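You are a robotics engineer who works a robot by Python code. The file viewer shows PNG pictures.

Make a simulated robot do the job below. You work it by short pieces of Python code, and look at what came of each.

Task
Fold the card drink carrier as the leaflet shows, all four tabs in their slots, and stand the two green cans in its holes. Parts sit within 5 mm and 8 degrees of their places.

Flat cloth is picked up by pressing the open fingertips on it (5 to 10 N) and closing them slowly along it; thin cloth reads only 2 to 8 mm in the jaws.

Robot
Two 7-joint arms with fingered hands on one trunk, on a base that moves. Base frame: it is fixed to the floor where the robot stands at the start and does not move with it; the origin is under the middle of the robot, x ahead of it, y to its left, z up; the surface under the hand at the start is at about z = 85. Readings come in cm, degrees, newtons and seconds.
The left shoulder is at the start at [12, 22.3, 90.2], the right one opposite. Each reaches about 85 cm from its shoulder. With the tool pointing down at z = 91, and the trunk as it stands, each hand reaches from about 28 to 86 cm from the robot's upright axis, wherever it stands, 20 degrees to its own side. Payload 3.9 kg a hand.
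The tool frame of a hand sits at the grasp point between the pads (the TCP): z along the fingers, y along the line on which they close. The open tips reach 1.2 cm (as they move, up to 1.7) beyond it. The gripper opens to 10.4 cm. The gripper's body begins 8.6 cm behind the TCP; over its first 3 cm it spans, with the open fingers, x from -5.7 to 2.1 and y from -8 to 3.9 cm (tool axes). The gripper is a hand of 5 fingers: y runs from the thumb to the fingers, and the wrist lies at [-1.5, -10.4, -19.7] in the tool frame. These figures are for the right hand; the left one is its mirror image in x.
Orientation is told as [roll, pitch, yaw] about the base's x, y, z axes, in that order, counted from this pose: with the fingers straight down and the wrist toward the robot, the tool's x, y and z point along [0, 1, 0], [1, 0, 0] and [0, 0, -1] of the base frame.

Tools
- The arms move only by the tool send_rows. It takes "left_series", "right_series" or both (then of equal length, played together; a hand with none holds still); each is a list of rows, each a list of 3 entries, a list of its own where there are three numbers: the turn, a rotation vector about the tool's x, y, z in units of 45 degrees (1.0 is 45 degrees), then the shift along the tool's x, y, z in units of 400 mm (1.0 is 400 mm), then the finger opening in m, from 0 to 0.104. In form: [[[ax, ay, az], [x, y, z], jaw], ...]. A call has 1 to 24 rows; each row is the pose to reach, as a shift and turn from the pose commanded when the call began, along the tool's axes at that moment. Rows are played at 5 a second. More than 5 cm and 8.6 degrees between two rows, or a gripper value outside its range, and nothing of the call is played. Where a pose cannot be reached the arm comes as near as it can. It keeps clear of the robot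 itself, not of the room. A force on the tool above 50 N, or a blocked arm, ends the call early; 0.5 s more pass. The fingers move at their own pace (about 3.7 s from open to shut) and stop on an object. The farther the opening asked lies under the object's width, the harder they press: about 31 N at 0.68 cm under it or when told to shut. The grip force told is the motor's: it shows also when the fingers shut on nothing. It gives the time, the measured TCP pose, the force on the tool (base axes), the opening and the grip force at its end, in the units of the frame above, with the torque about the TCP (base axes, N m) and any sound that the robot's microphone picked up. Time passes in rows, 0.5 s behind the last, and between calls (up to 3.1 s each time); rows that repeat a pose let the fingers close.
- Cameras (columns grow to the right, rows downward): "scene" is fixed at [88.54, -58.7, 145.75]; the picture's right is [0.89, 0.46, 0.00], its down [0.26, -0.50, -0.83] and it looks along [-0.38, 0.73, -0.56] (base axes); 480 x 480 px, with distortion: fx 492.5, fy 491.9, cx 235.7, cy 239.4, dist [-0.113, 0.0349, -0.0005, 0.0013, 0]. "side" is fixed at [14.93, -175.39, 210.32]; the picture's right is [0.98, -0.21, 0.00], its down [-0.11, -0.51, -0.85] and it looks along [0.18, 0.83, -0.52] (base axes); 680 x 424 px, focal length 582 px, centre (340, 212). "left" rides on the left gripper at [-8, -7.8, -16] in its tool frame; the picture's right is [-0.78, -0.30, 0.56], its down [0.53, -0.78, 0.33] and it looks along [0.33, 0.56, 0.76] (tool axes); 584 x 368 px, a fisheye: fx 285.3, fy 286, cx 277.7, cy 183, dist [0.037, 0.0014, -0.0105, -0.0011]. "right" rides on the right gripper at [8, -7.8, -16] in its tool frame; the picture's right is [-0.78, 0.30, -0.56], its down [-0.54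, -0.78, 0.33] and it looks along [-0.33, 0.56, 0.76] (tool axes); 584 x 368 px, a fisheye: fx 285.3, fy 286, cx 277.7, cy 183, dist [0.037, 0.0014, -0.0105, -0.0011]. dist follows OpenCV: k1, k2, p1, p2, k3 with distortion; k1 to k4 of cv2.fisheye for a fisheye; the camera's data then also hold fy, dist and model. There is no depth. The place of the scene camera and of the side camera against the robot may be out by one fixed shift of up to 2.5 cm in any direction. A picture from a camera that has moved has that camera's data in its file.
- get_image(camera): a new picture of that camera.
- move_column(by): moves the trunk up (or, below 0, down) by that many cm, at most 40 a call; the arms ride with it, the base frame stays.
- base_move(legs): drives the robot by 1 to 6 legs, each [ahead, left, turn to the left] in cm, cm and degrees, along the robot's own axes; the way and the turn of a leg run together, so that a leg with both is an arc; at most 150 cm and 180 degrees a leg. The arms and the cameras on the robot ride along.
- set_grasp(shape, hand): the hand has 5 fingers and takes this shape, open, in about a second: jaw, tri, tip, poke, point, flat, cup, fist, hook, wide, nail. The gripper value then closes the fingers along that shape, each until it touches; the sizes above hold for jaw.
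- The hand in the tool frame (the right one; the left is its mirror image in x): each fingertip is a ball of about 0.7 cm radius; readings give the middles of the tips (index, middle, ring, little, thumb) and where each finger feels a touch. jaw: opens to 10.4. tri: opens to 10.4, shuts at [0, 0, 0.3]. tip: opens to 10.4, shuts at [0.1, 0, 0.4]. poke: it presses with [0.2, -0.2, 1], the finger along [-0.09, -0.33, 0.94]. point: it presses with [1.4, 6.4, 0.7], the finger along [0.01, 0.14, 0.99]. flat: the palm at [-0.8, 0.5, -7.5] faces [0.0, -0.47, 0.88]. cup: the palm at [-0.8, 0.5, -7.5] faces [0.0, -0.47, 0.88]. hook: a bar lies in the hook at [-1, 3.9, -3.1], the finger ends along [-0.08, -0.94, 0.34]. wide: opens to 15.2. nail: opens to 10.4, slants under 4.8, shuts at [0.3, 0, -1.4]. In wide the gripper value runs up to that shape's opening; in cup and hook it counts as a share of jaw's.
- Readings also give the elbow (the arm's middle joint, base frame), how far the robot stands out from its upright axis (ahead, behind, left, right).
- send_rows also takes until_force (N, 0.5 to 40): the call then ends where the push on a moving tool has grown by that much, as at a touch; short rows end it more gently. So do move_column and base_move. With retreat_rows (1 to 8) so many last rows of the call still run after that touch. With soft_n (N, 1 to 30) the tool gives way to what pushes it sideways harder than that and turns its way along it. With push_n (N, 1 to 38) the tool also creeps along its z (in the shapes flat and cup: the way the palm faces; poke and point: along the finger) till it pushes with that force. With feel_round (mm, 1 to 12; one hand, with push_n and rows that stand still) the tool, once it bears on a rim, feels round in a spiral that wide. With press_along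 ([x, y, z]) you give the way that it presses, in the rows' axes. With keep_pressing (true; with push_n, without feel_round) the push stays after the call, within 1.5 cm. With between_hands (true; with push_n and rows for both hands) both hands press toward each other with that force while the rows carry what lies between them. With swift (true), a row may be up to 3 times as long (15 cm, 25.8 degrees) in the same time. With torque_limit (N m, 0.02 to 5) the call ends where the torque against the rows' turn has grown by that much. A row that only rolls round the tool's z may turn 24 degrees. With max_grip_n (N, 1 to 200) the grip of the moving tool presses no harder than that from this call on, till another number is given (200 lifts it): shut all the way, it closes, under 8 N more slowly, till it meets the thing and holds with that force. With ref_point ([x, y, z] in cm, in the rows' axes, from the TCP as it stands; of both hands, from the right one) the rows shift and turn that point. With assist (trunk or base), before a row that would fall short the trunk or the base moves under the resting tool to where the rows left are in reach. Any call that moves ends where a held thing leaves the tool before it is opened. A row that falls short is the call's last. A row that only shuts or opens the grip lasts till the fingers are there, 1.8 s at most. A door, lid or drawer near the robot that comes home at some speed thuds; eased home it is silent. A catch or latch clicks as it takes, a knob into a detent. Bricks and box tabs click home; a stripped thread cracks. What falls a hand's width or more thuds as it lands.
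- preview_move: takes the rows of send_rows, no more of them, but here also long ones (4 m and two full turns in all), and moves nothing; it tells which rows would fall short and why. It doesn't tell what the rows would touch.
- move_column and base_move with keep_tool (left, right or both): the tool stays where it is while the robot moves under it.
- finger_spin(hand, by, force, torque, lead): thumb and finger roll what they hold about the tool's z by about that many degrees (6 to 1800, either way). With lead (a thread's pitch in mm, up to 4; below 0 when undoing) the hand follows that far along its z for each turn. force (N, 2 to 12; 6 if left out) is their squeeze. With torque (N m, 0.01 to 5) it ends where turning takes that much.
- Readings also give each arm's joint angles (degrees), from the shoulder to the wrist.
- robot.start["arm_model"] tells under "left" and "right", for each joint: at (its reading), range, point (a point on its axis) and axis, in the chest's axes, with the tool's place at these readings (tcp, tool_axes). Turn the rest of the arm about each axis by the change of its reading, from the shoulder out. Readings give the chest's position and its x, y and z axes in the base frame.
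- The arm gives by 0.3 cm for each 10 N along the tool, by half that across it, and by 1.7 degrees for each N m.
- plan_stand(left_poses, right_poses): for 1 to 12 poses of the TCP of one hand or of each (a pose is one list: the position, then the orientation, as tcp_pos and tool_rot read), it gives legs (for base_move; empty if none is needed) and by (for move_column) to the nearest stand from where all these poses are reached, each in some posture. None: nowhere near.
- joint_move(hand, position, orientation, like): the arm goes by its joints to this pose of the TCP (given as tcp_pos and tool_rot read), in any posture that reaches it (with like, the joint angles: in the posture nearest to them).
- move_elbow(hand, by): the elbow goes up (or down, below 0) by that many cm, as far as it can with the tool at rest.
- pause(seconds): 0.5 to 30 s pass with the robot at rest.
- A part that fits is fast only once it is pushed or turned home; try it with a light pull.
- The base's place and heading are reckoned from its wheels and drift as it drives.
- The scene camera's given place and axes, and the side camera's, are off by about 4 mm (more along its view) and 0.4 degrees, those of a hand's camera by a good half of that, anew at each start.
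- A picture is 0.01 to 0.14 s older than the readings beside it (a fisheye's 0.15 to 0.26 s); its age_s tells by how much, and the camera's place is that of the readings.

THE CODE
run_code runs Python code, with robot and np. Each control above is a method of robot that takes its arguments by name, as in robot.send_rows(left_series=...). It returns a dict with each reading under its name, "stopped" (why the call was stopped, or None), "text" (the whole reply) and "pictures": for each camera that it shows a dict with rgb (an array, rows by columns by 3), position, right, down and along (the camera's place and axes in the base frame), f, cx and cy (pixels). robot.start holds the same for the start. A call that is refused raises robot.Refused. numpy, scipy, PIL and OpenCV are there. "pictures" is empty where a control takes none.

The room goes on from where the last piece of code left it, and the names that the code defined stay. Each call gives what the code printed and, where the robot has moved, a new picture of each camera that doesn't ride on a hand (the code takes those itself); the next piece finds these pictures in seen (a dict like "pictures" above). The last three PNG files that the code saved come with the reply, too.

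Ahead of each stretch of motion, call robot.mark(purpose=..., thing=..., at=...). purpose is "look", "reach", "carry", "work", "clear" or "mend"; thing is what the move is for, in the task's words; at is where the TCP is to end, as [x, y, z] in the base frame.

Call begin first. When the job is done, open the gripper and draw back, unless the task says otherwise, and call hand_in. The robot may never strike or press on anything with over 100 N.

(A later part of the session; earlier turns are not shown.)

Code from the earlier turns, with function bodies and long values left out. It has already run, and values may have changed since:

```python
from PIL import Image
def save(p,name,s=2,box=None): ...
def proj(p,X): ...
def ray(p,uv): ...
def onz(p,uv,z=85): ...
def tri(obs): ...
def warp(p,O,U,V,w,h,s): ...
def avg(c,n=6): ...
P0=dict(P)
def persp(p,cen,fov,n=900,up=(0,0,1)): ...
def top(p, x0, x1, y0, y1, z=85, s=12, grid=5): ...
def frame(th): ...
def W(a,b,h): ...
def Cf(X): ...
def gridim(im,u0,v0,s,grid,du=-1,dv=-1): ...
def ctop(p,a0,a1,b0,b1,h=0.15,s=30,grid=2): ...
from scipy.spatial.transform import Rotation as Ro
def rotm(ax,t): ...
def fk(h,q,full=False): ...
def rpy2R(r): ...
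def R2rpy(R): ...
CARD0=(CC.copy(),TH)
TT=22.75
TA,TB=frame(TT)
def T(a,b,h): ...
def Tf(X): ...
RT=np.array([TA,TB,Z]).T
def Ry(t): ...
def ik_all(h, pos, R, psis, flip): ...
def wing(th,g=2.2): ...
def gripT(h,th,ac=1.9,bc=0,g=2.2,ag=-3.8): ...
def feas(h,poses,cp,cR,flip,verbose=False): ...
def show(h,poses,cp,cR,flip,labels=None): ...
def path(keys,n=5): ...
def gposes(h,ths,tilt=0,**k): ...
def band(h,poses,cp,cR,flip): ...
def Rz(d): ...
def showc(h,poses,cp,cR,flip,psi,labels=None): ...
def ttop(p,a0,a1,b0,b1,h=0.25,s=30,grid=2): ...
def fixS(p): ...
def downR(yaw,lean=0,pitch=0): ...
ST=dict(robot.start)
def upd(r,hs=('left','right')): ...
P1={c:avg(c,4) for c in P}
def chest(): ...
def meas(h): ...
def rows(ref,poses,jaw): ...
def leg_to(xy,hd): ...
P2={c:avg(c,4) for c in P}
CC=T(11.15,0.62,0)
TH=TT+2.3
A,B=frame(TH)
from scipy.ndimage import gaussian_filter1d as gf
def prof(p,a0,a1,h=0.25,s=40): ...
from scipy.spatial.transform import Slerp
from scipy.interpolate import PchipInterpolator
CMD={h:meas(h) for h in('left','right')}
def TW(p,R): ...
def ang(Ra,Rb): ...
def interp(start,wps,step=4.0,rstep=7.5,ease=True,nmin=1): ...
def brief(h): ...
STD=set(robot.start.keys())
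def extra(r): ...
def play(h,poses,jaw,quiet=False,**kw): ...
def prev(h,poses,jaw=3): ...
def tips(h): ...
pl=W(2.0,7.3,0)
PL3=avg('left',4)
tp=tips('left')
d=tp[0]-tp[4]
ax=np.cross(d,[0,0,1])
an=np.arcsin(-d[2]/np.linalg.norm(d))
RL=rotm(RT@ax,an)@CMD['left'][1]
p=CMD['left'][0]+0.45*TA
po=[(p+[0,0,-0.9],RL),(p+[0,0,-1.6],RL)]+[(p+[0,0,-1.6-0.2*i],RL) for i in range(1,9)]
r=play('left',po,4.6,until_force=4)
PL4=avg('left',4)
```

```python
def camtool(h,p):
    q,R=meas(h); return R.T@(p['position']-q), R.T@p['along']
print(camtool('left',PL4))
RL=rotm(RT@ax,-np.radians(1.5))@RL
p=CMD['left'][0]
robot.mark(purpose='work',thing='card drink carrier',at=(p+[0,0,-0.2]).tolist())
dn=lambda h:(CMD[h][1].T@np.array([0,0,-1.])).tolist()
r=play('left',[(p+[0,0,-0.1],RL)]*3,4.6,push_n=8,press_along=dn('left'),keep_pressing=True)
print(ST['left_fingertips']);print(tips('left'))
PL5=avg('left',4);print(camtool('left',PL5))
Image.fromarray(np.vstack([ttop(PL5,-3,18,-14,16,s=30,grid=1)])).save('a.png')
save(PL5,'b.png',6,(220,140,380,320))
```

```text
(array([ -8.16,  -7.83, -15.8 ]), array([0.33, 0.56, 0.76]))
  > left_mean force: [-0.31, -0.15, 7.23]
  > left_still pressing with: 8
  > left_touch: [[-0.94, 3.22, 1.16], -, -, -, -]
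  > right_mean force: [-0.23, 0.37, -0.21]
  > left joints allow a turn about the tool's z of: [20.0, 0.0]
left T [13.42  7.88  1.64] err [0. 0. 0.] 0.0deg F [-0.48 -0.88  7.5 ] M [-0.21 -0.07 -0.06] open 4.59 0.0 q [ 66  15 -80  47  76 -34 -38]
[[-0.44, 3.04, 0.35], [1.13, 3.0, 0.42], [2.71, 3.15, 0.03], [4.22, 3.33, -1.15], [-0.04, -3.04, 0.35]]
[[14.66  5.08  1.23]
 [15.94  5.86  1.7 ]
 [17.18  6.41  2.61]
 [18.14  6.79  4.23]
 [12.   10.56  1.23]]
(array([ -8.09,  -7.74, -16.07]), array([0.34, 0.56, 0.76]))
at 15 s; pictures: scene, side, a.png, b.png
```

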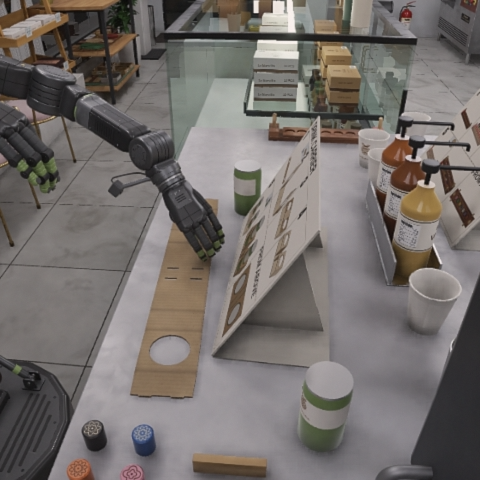

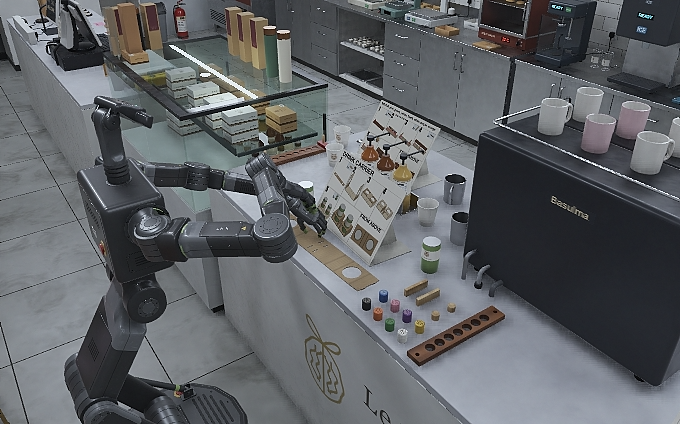

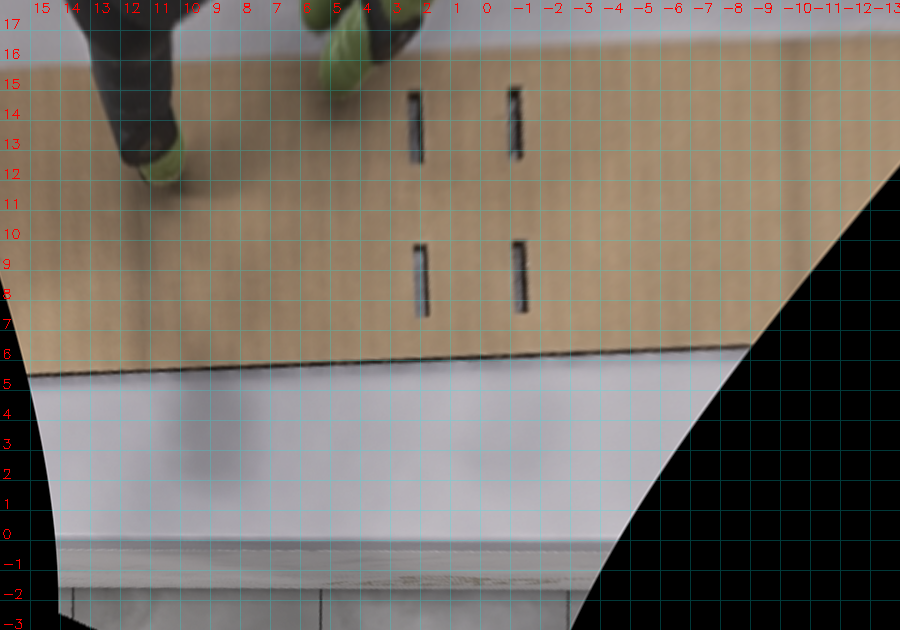

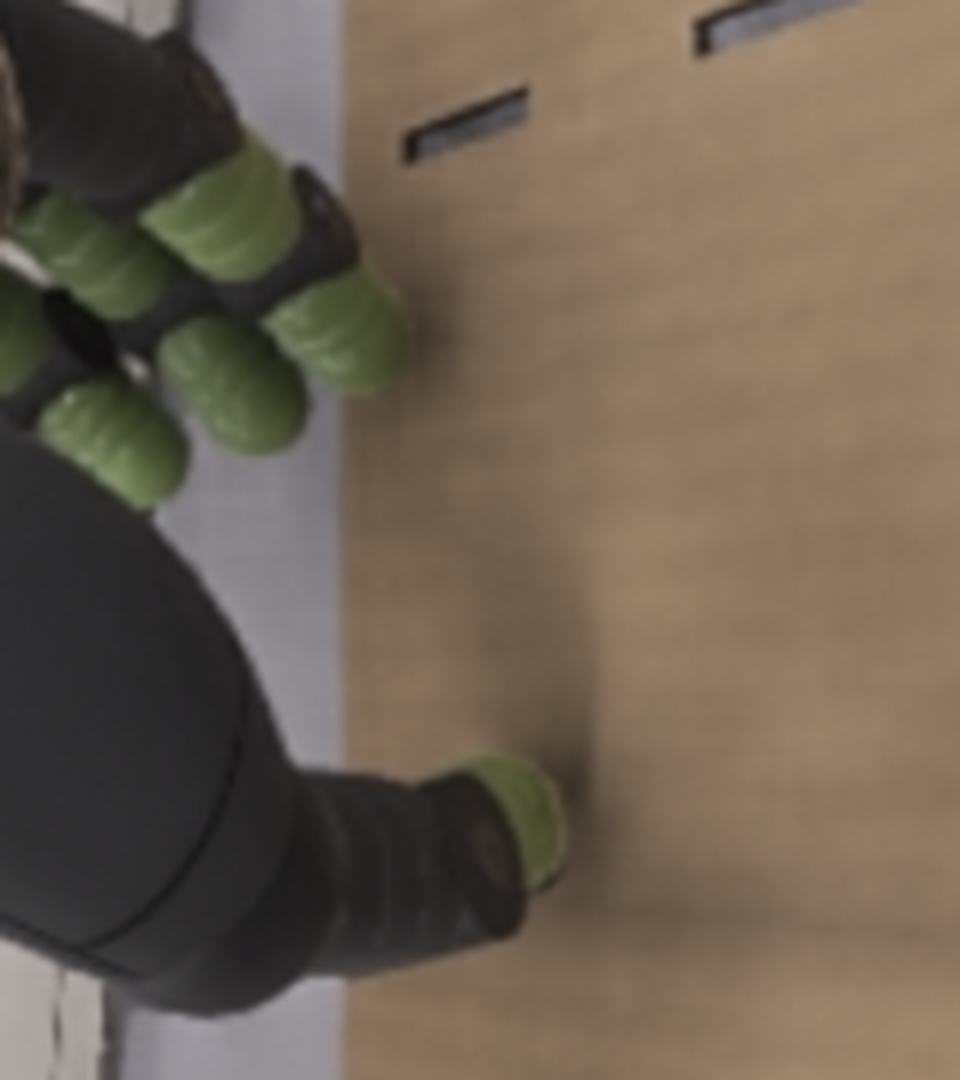

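```python
# orientation as commanded is known exactly; the shifts are relative
CMD['left']=(CMD['left'][0],RL)
RL2=rotm(RT@ax,np.radians(1.3))@RL
p=CMD['left'][0]
robot.mark(purpose='work',thing='card drink carrier',at=(p-9.6*TA).tolist())
po=[(p,RL2),(p-0.2*TA,RL2)]+[(p-s*TA,Rz(-2.3*s/9.6)@RL2) for s in (0.7,1.4,2.2,3,3.8,4.5,5)]
r=play('left',po,4.6,push_n=8,press_along=dn('left'),keep_pressing=True); CMD['left']=(CMD['left'][0],po[-1][1])
print(ST['left_fingertips']);print(tips('left'))
P3={c:avg(c,3) for c in('left','right')}
Image.fromarray(np.vstack([ttop(P3['right'],-6,18,-36,34,s=20),ttop(P3['left'],-6,18,-36,34,s=20)])).save('a.png')
```

```text
> left_still pressing with: 8
  > left_touch: [[-0.99, 3.04, 1.27], -, -, -, [-0.28, -3.53, 1.24]]
  > left joints allow a turn about the tool's z of: [50.0, -140.0]
left T [8.59 7.98 1.64] err [0. 0. 0.] 0.0deg F [ 4.11 -0.53  8.2 ] M [ 0.1   0.04 -0.04] open 4.6 0.0 q [ 64  24 -82  67  62 -34 -20]
[[-0.57, 2.94, 0.42], [1.13, 3.0, 0.42], [2.71, 3.15, 0.03], [4.22, 3.33, -1.15], [0.14, -3.1, 0.3]]
[[ 9.66  5.19  1.16]
 [11.08  5.92  1.75]
 [12.32  6.47  2.67]
 [13.26  6.84  4.3 ]
 [ 7.31 10.8   1.29]]
at 17 s; pictures: scene, side, a.png
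```

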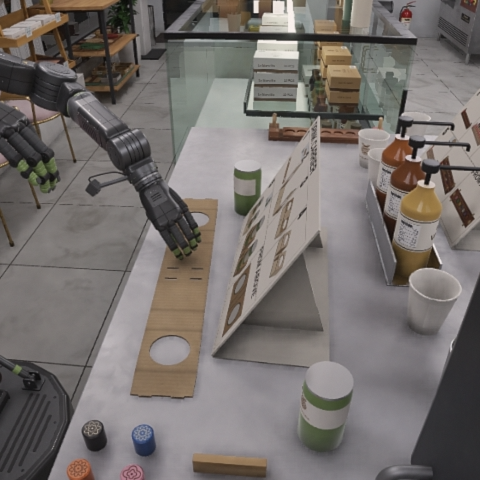

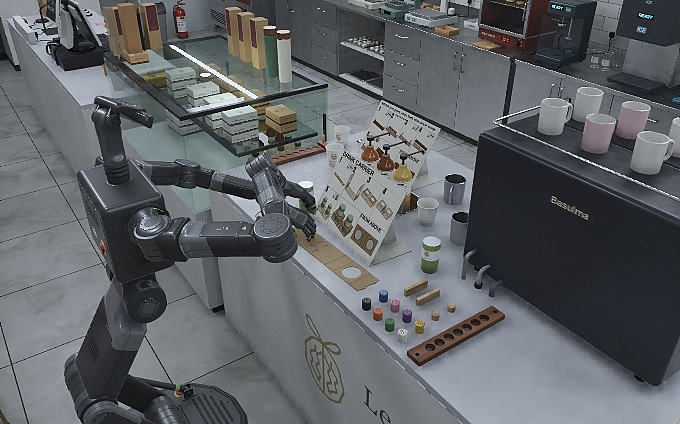

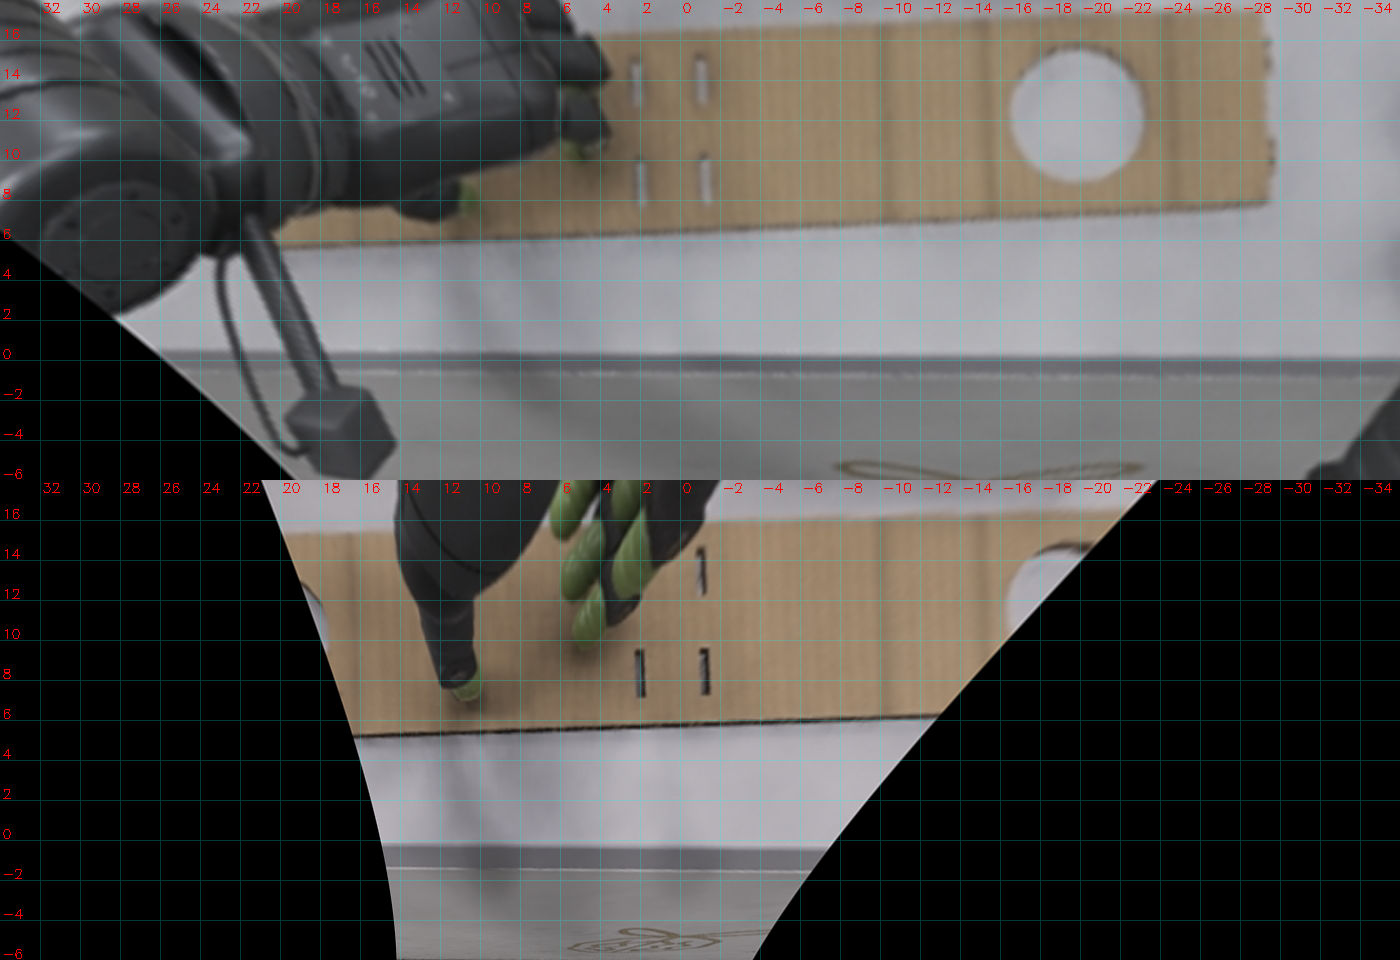

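```python
dS=(CC-CARD0[0])-(1.63*B+0.25*A)+np.array([0,0,0.1])
def play2(pl,jl,pr,jr,**kw):
    n=len(pl); jl=np.broadcast_to(jl,(n,)); jr=np.broadcast_to(jr,(n,))
    for i in range(0,n,24):
        s=slice(i,i+24)
        r=upd(robot.send_rows(left_series=rows(CMD['left'],pl[s],jl[s]),right_series=rows(CMD['right'],pr[s],jr[s]),**kw)); extra(r)
        if r['stopped']:
            CMD['left']=meas('left');CMD['right']=meas('right');break
        CMD['left']=pl[s][-1];CMD['right']=pr[s][-1]
    brief('left');brief('right');return r
RLh=RT@downR(-78,20,-1.0); RRh=RT@downR(8,-10,0)
print('tip heights L',(np.array([[-1.05,1.9,1.2],[-0.34,-2.2,1.17]])@RLh.T)@RT)
print('tip heights R',(np.array([[1.05,1.4,1.2],[0.34,-1.8,1.17],[-0.7,1.4,1.22]])@RRh.T)@RT)
Image.fromarray(np.vstack([ttop(fixS(seen['scene']),-6,20,-36,34,s=20)])).save('a.png')
print(Tf(W(0,20.35,0)),Tf(W(0,-20.35,0)))
```

```text
tip heights L [[-0.18 -2.   -1.46]
 [-0.36  2.15 -1.25]]
tip heights R [[ 1.27  1.01 -1.36]
 [-1.8  -0.12 -1.21]
 [ 1.51 -0.7  -1.08]]
[10.33 20.95  0.  ] [ 11.97 -19.71   0.  ]
at 17 s; pictures: a.png
```

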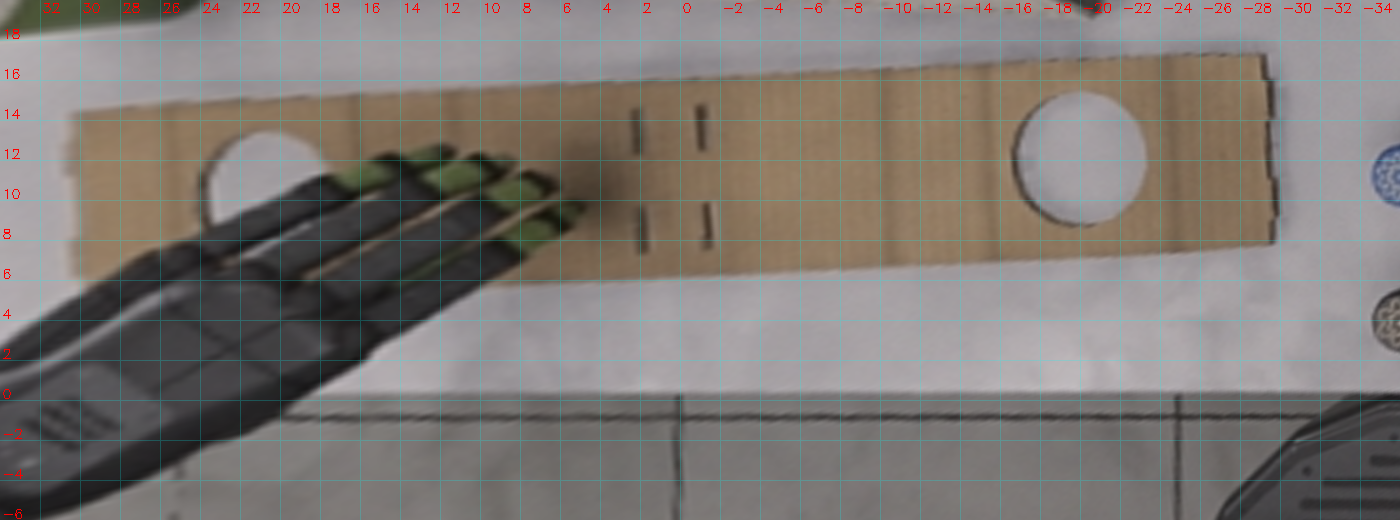

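```python
RLh=RT@downR(-78,20,-3.9); RRh=RT@downR(8,-10,-4.5)
CMD['right']=meas('right')
pL=T(9.1,20.9,0); pR=T(11.2,-19.6,0)
wl=[(CMD['left'][0]+[0,0,2.0]+0.6*TB,CMD['left'][1]),(pL+[0,0,4]-1.0*TB,RLh),(pL+[0,0,2.4],RLh)]
wr=[(pR+[0,0,8]-1.5*TA,RRh),(pR+[0,0,2.4],RRh)]
pr=interp(CMD['right'],wr); pl=interp(CMD['left'],wl,nmin=len(pr)); print(len(pl),len(pr))
if prev('left',pl+[(pL-10*TA+[0,0,1.4],RLh)]) and prev('right',pr+[(pR-11*TA+[0,0,1.4],RRh)]):
    robot.mark(purpose='mend',thing='card drink carrier',at=(pR+[0,0,1.5]).tolist())
    n=len(pr)
    r=play2(pl,np.r_[[4.6]*3,np.linspace(4.2,2.0,n-3)],pr,np.maximum(np.linspace(9.5,0,n),1.3))
    print(ST['left_fingertips']);print(tips('left'));print(ST['right_fingertips']);print(tips('right'))
    P4={c:avg(c,3) for c in('left','right')}
    save(P4['left'],'a.png');save(P4['right'],'b.png')
```

```text
10 10
every row is in reach
every row is in reach
  > left joints allow a turn about the tool's z of: [40.0, -20.0]
  > right joints allow a turn about the tool's z of: [80.0, -20.0]
left T [ 8.98 20.91  1.82] err [-0.12  0.01 -0.58] 0.2deg F [ 0.18 -0.08  0.2 ] M [-0.    0.02 -0.01] open 1.95 0.1 q [ 60  34 -70  55 105 -46 -85]
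right T [ 11.14 -19.27   2.48] err [-0.06  0.33  0.08] 0.1deg F [ 0.03 -0.45 -0.2 ] M [ 0.02  0.   -0.02] open 1.33 0.0 q [  74   28  -98   66 -139   44 -128]
[[-0.58, 1.8, 0.32], [1.05, 1.7, 0.41], [2.67, 1.8, 0.02], [4.28, 2.03, -1.25], [0.0, -1.8, 0.32]]
[[ 8.88 19.03  1.44]
 [10.39 19.45  1.91]
 [11.77 19.66  2.83]
 [12.85 19.74  4.59]
 [ 8.76 22.68  1.4 ]]
[[0.57, 1.42, 0.4], [-1.06, 1.33, 0.4], [-2.75, 1.5, 0.0], [-4.37, 1.63, -1.3], [-0.02, -1.51, 0.28]]
[[ 12.5  -18.56   2.1 ]
 [ 12.63 -20.17   2.37]
 [ 12.99 -21.72   3.08]
 [ 13.21 -23.07   4.65]
 [  9.68 -19.56   2.09]]
at 20 s; pictures: scene, side, a.png, b.png
```

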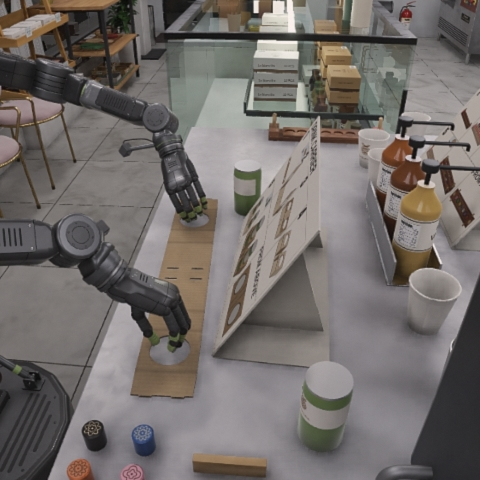

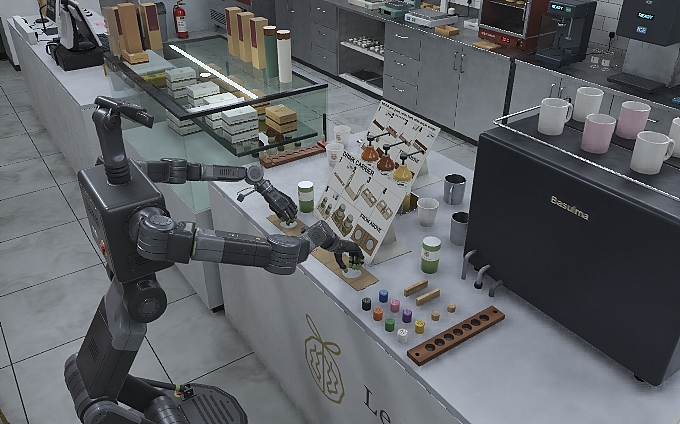

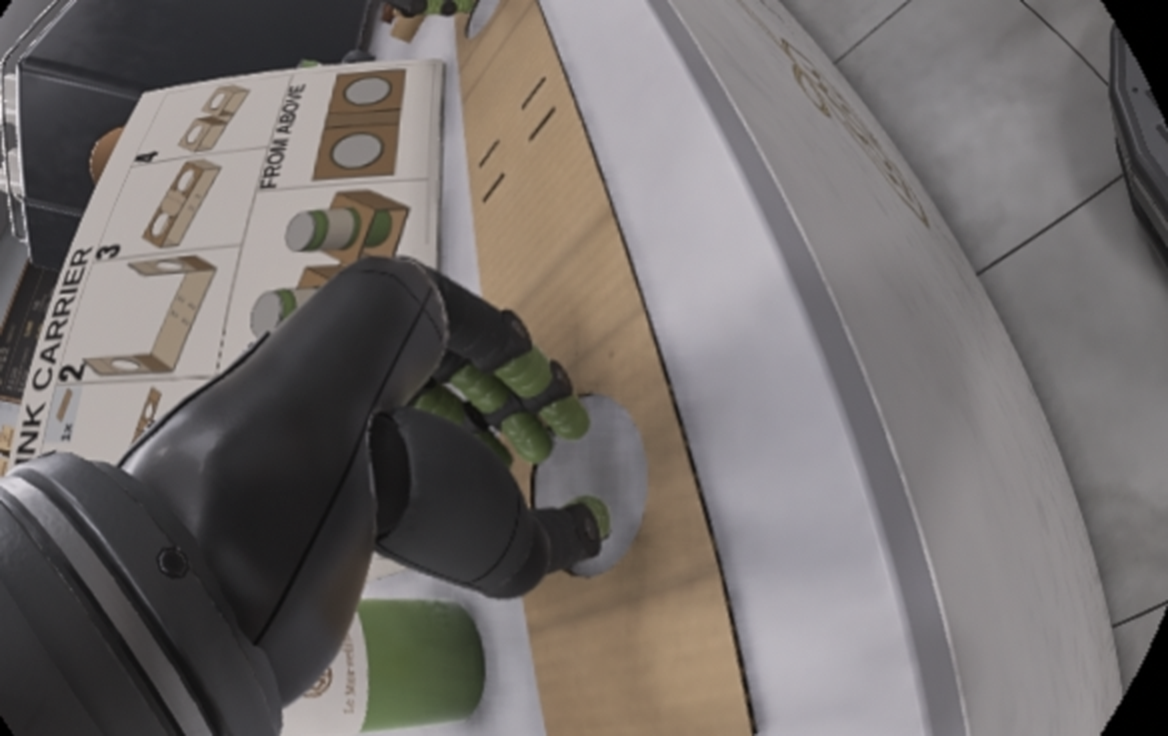

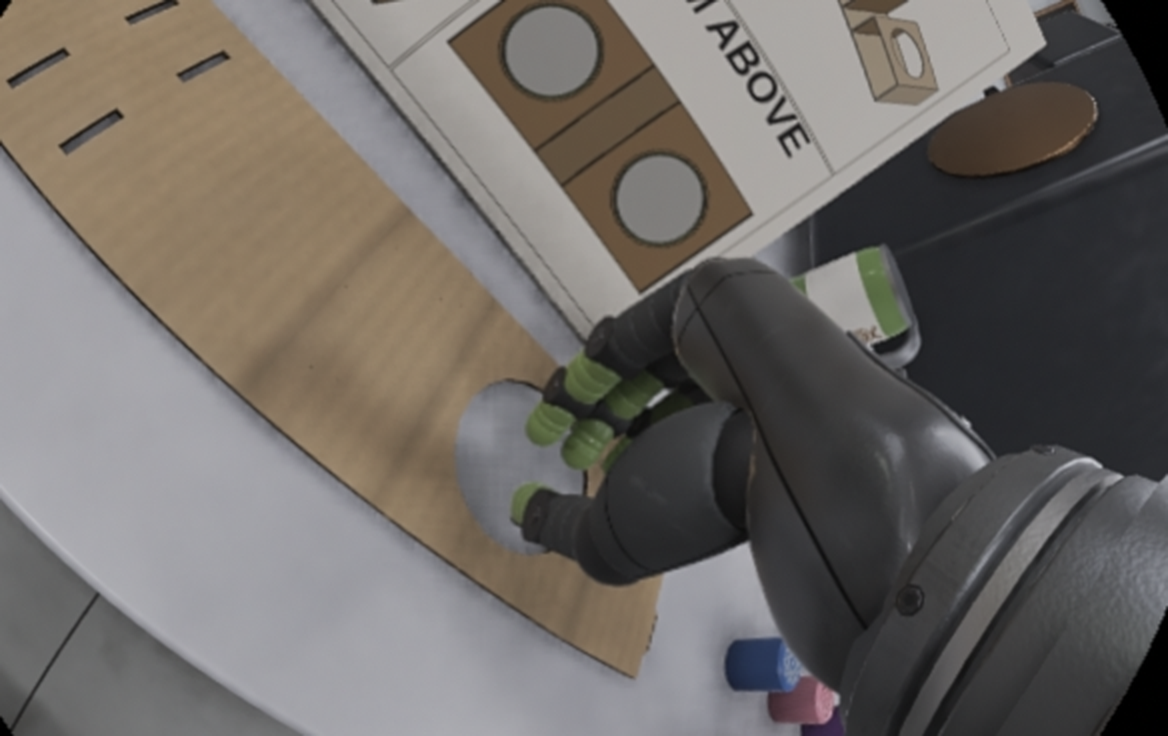

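```python
def sync(h):
    # where the rows start from: fit the fingertip places that the preview gives for a few shifts
    tp=np.array(ST[h+'_fingertips']); X=[];Y=[]
    for s in([0,0,0],[15,0,0],[0,15,0],[0,0,-15]):
        r=robot.preview_move(**{h+'_series':[[[0,0,0],(np.array(s)/40).tolist(),0.03]]})
        Y+=r[h+' fingertips at the last pose, as now bent (base frame)']; X+=list(tp+s)
    X=np.array(X);Y=np.array(Y)
    R=Ro.align_vectors(Y-Y.mean(0),X-X.mean(0))[0].as_matrix(); p=Y.mean(0)-R@X.mean(0)
    print('sync',h,Tf(p),'d',(p-CMD[h][0])@RT,'%.2f'%ang(R,CMD[h][1]))
    CMD[h]=(p,R)
sync('left');sync('right')
p,R=CMD['right']; p=T(11.0,-19.55,Tf(p)[2])
r=play('right',[(T(11.0,-19.55,z),RRh) for z in(2.0,1.75,1.6,1.5,1.4,1.3,1.2,1.1,1.0)],1.3,until_force=2.5); sync('right')
r=play('left',[(T(9.0,20.9,z),RLh) for z in(1.65,1.55,1.45,1.35,1.25,1.15,1.05)],2.0,until_force=2.5); sync('left')
print(tips('left'));print(tips('right'))
```

```text
sync left [ 8.84 20.98  1.75] d [-0.26  0.08 -0.65] 0.38
sync right [ 11.26 -19.5    2.54] d [0.06 0.1  0.14] 0.13
STOPPED stopped in row 8 (right hand): the force on the tool changed by as much as was asked; the commanded pose now lies on the row's line, as far along as the tool got
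  > right_touch: [-, -, -, -, [0.3, -1.8, 1.19]]
  > right joints allow a turn about the tool's z of: [80.0, -20.0]
  > stopped in row 8 (right hand): the force on the tool changed by as much as was asked; the commanded pose now lies on the row's line, as far along as the tool got
right T [ 11.07 -19.56   1.43] err [0. 0. 0.] 0.0deg F [-0.08  0.58  0.8 ] M [-0.01 -0.01 -0.02] open 1.37 0.1 q [  73   27  -98   65 -140   43 -128]
sync right [ 10.96 -19.58   1.36] d [-0.11 -0.02 -0.07] 0.17
STOPPED stopped in row 7 (left hand): the force on the tool changed by as much as was asked; the commanded pose now lies on the row's line, as far along as the tool got
  > left_touch: [-, -, -, -, [-0.31, -2.11, 1.18]]
  > right_touch: [-, -, -, -, [0.35, -1.76, 1.16]]
  > left joints allow a turn about the tool's z of: [30.0, -20.0]
  > stopped in row 7 (left hand): the force on the tool changed by as much as was asked; the commanded pose now lies on the row's line, as far along as the tool got
left T [ 9.15 20.77  1.31] err [0. 0. 0.] 0.0deg F [-0.58  0.68  1.5 ] M [0.01 0.02 0.01] open 2.0 0.0 q [ 60  33 -69  53 105 -46 -85]
sync left [ 9.17 20.81  1.33] d [0.02 0.05 0.02] 0.22
[[ 9.06 18.89  0.93]
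 [10.57 19.31  1.39]
 [11.95 19.53  2.31]
 [13.03 19.62  4.06]
 [ 8.91 22.53  0.9 ]]
[[ 12.36 -18.9    1.01]
 [ 12.49 -20.51   1.28]
 [ 12.85 -22.06   1.99]
 [ 13.07 -23.41   3.56]
 [  9.61 -19.89   1.07]]
at 24 s; pictures: scene, side
```

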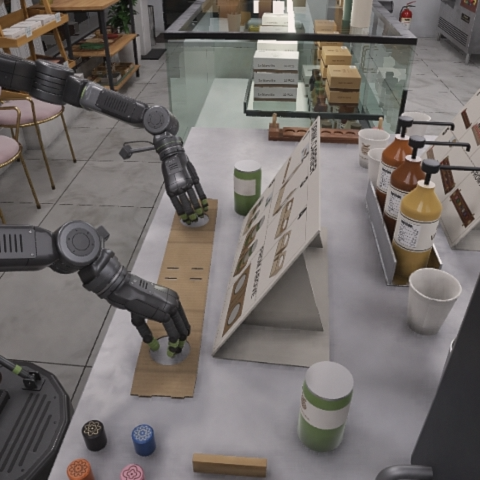

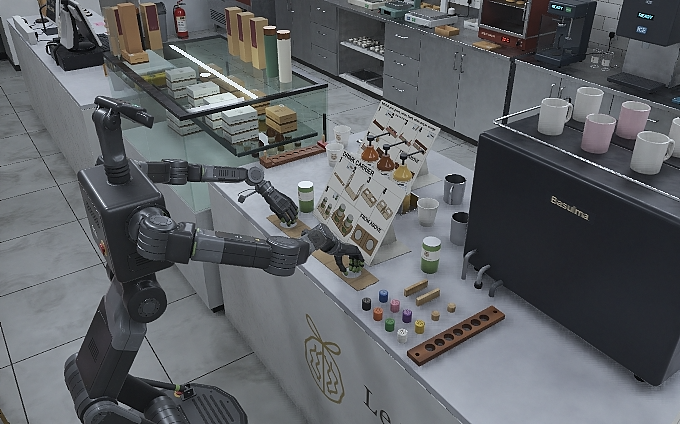

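```python
robot.mark(purpose='carry',thing='card drink carrier',at=(CMD['right'][0]-10.9*TA).tolist())
s=np.linspace(0,1,10)[1:]; s=0.5*s+0.5*(3*s**2-2*s**3)
pl=[(CMD['left'][0]-6.3*x*TA,CMD['left'][1]) for x in s]; pr=[(CMD['right'][0]-7.3*x*TA,CMD['right'][1]) for x in s]
r=play2(pl,2.0,pr,1.3)
def look(cs=('scene','left','right'),n=3):
    o={c:avg(c,n) for c in cs}
    if 'scene' in o: o['scene']=fixS(o['scene'])
    return o
V=look()
Image.fromarray(np.vstack([ttop(V[c],-4,16,-36,34,0.3,s=20) for c in V])).save('a.png')
```

```text
> left_touch: [[-0.99, 2.08, 0.96], -, -, -, [-0.32, -2.24, 1.24]]
  > right_touch: [-, -, -, -, [0.23, -1.8, 1.08]]
  > left joints allow a turn about the tool's z of: [130.0, -20.0]
  > right joints allow a turn about the tool's z of: [120.0, -30.0]
left T [ 2.8  20.78  1.44] err [-0.07 -0.03  0.11] 0.4deg F [-0.33  0.25  3.1 ] M [ 0.07 -0.02 -0.03] open 2.0 0.1 q [ 55  45 -72  75  98 -39 -72]
right T [  3.71 -19.45   1.37] err [0.05 0.13 0.01] 0.1deg F [-0.38  0.38  0.7 ] M [-0.01  0.    0.  ] open 1.25 0.1 q [  71   37  -99   86 -150   52 -116]
at 28 s; pictures: scene, side, a.png
```

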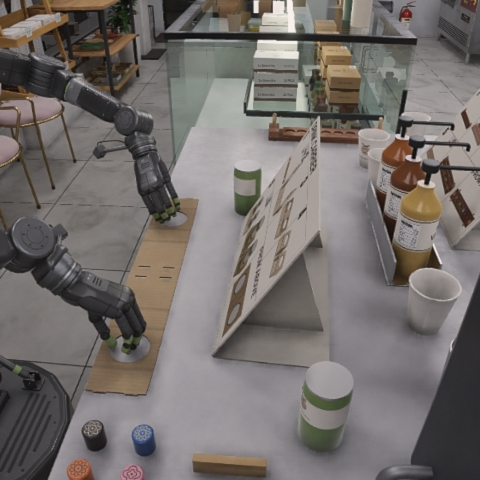

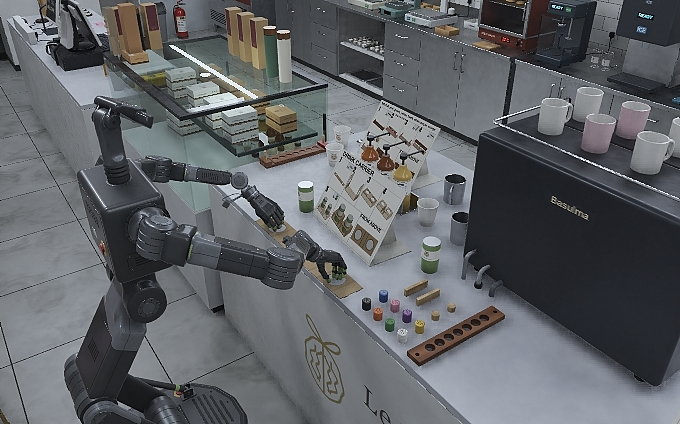

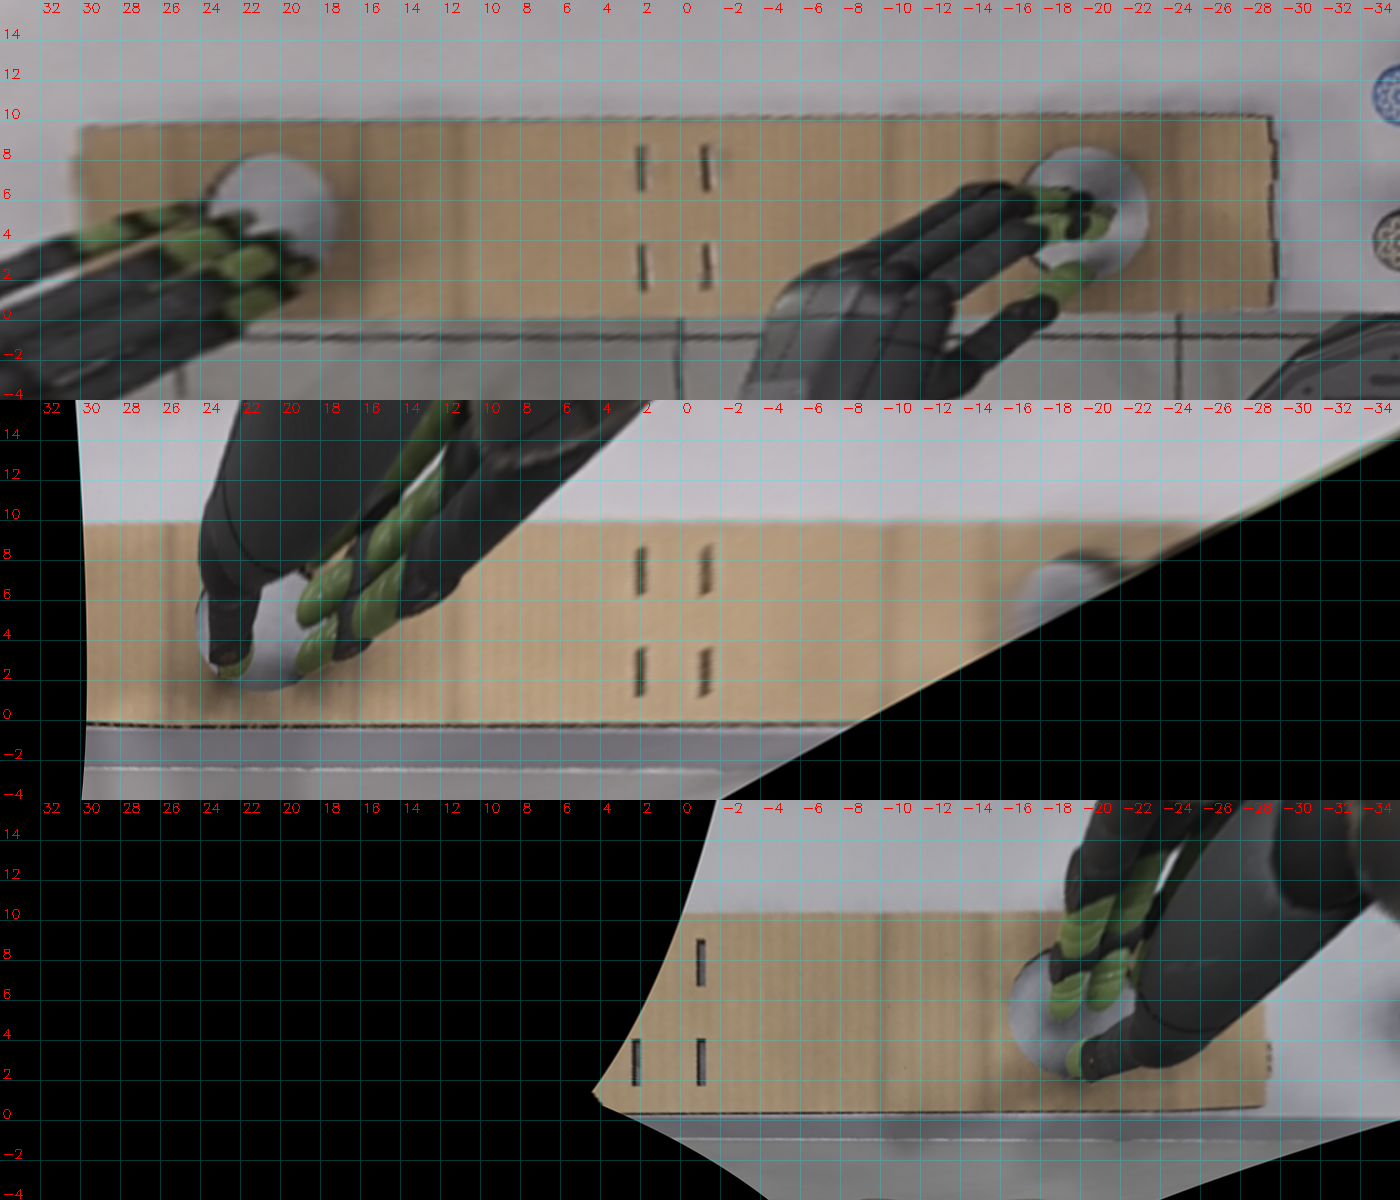

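```python
s=np.linspace(0,1,8)[1:]; s=0.3*s+0.7*(3*s**2-2*s**3)
pl=[(CMD['left'][0]-3.35*x*TA+[0,0,0.06*x],CMD['left'][1]) for x in s]; pr=[(CMD['right'][0]-3.6*x*TA,CMD['right'][1]) for x in s]
r=play2(pl,2.0,pr,1.3)
V=look()
Image.fromarray(np.vstack([ttop(V[c],-6,10,-36,34,0.3,s=20) for c in V])).save('a.png')
```

```text
> left joints allow a turn about the tool's z of: [150.0, -10.0]
  > right joints allow a turn about the tool's z of: [150.0, -40.0]
left T [-0.58 20.86  1.35] err [-0.1   0.05 -0.04] 0.4deg F [ 0.64 -0.81 -0.6 ] M [ 0.01 -0.01  0.  ] open 1.92 0.1 q [ 54  50 -74  84  95 -36 -66]
right T [ -0.08 -19.57   1.37] err [-0.15  0.    0.01] 0.1deg F [ 0.12  0.28 -0.1 ] M [0.04 0.01 0.01] open 1.24 0.0 q [  70   41  -99   96 -154   56 -112]
at 29 s; pictures: scene, side, a.png
```

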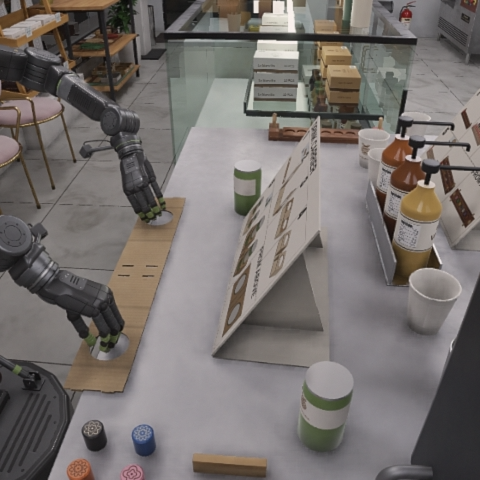

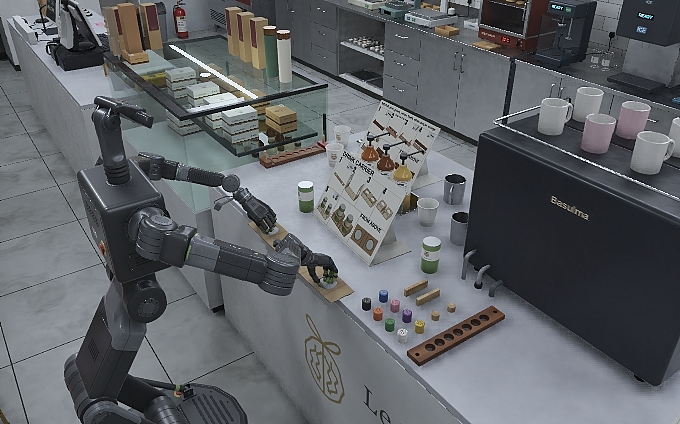

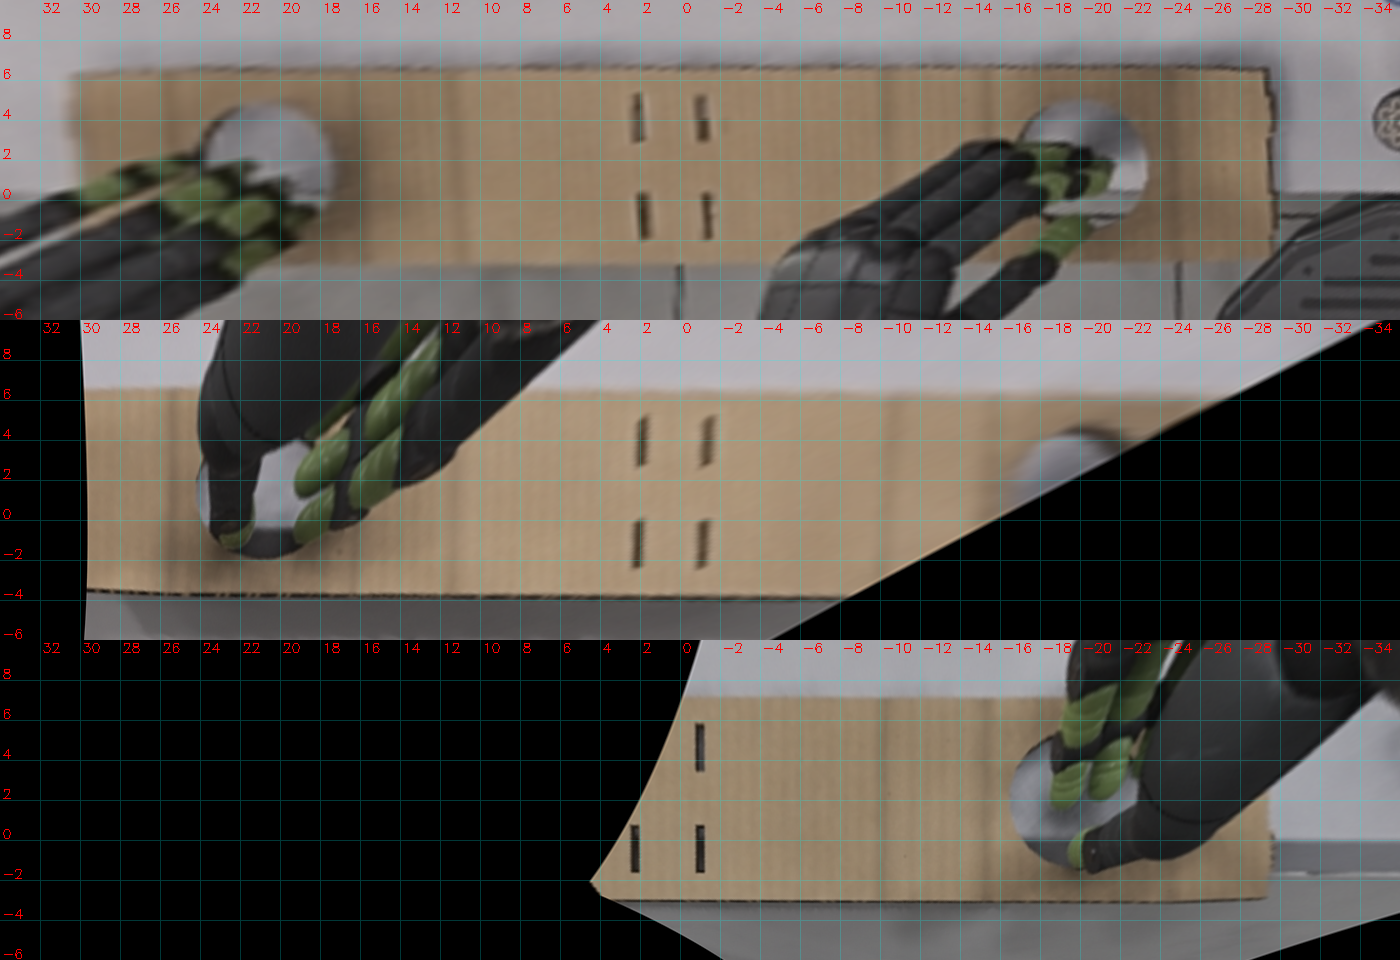

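```python
RLd=RT@downR(-62,20,-2.3)
pH=T(3.9,7.7,0)
robot.mark(purpose='reach',thing='card drink carrier',at=(pH+[0,0,1.6]).tolist())
p,R=CMD['left']; wl=[(p+[0,0,1.0]+0.4*TA,R),(p+[0,0,2.5]+1.0*TA-0.3*TB,R),(pH+[0,0,4]+1*TB,RLd),(pH+[0,0,2.3],RLd)]
p,R=CMD['right']; wr=[(p+[0,0,1.0]+0.4*TA,R),(p+[0,0,3]+0.5*TA,R),(T(-3,-24,16),R)]
pl=interp(CMD['left'],wl,step=3); pr=interp(CMD['right'],wr,nmin=len(pl)); n=len(pl); print(n,len(pr))
r=play2(pl,np.r_[[2.0]*3,np.linspace(2.4,4.6,n-3)],pr,1.3)
V=look()
Image.fromarray(np.vstack([ttop(V[c],-6,10,-36,34,0.3,s=20) for c in V])).save('a.png')
print(tips('left'))
```

```text
8 8
  > left joints allow a turn about the tool's z of: [90.0, -150.0]
  > right joints allow a turn about the tool's z of: [310.0, -30.0]
left T [3.83 7.62 2.18] err [-0.07 -0.08 -0.12] 0.2deg F [-0.98  0.52  0.4 ] M [ 0.01  0.01 -0.03] open 4.39 0.0 q [ 60  30 -79  81  52 -39 -12]
right T [ -3.21 -23.66  16.16] err [-0.21  0.34  0.16] 0.0deg F [-0.42 -0.48  0.4 ] M [-0.04 -0.01 -0.04] open 1.24 0.1 q [  84   56  -94  114 -137   66 -123]
[[ 4.83  4.69  1.71]
 [ 6.2   5.44  2.27]
 [ 7.48  6.1   3.22]
 [ 8.44  6.49  4.82]
 [ 2.6  10.39  1.74]]
at 32 s; pictures: scene, side, a.png
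```

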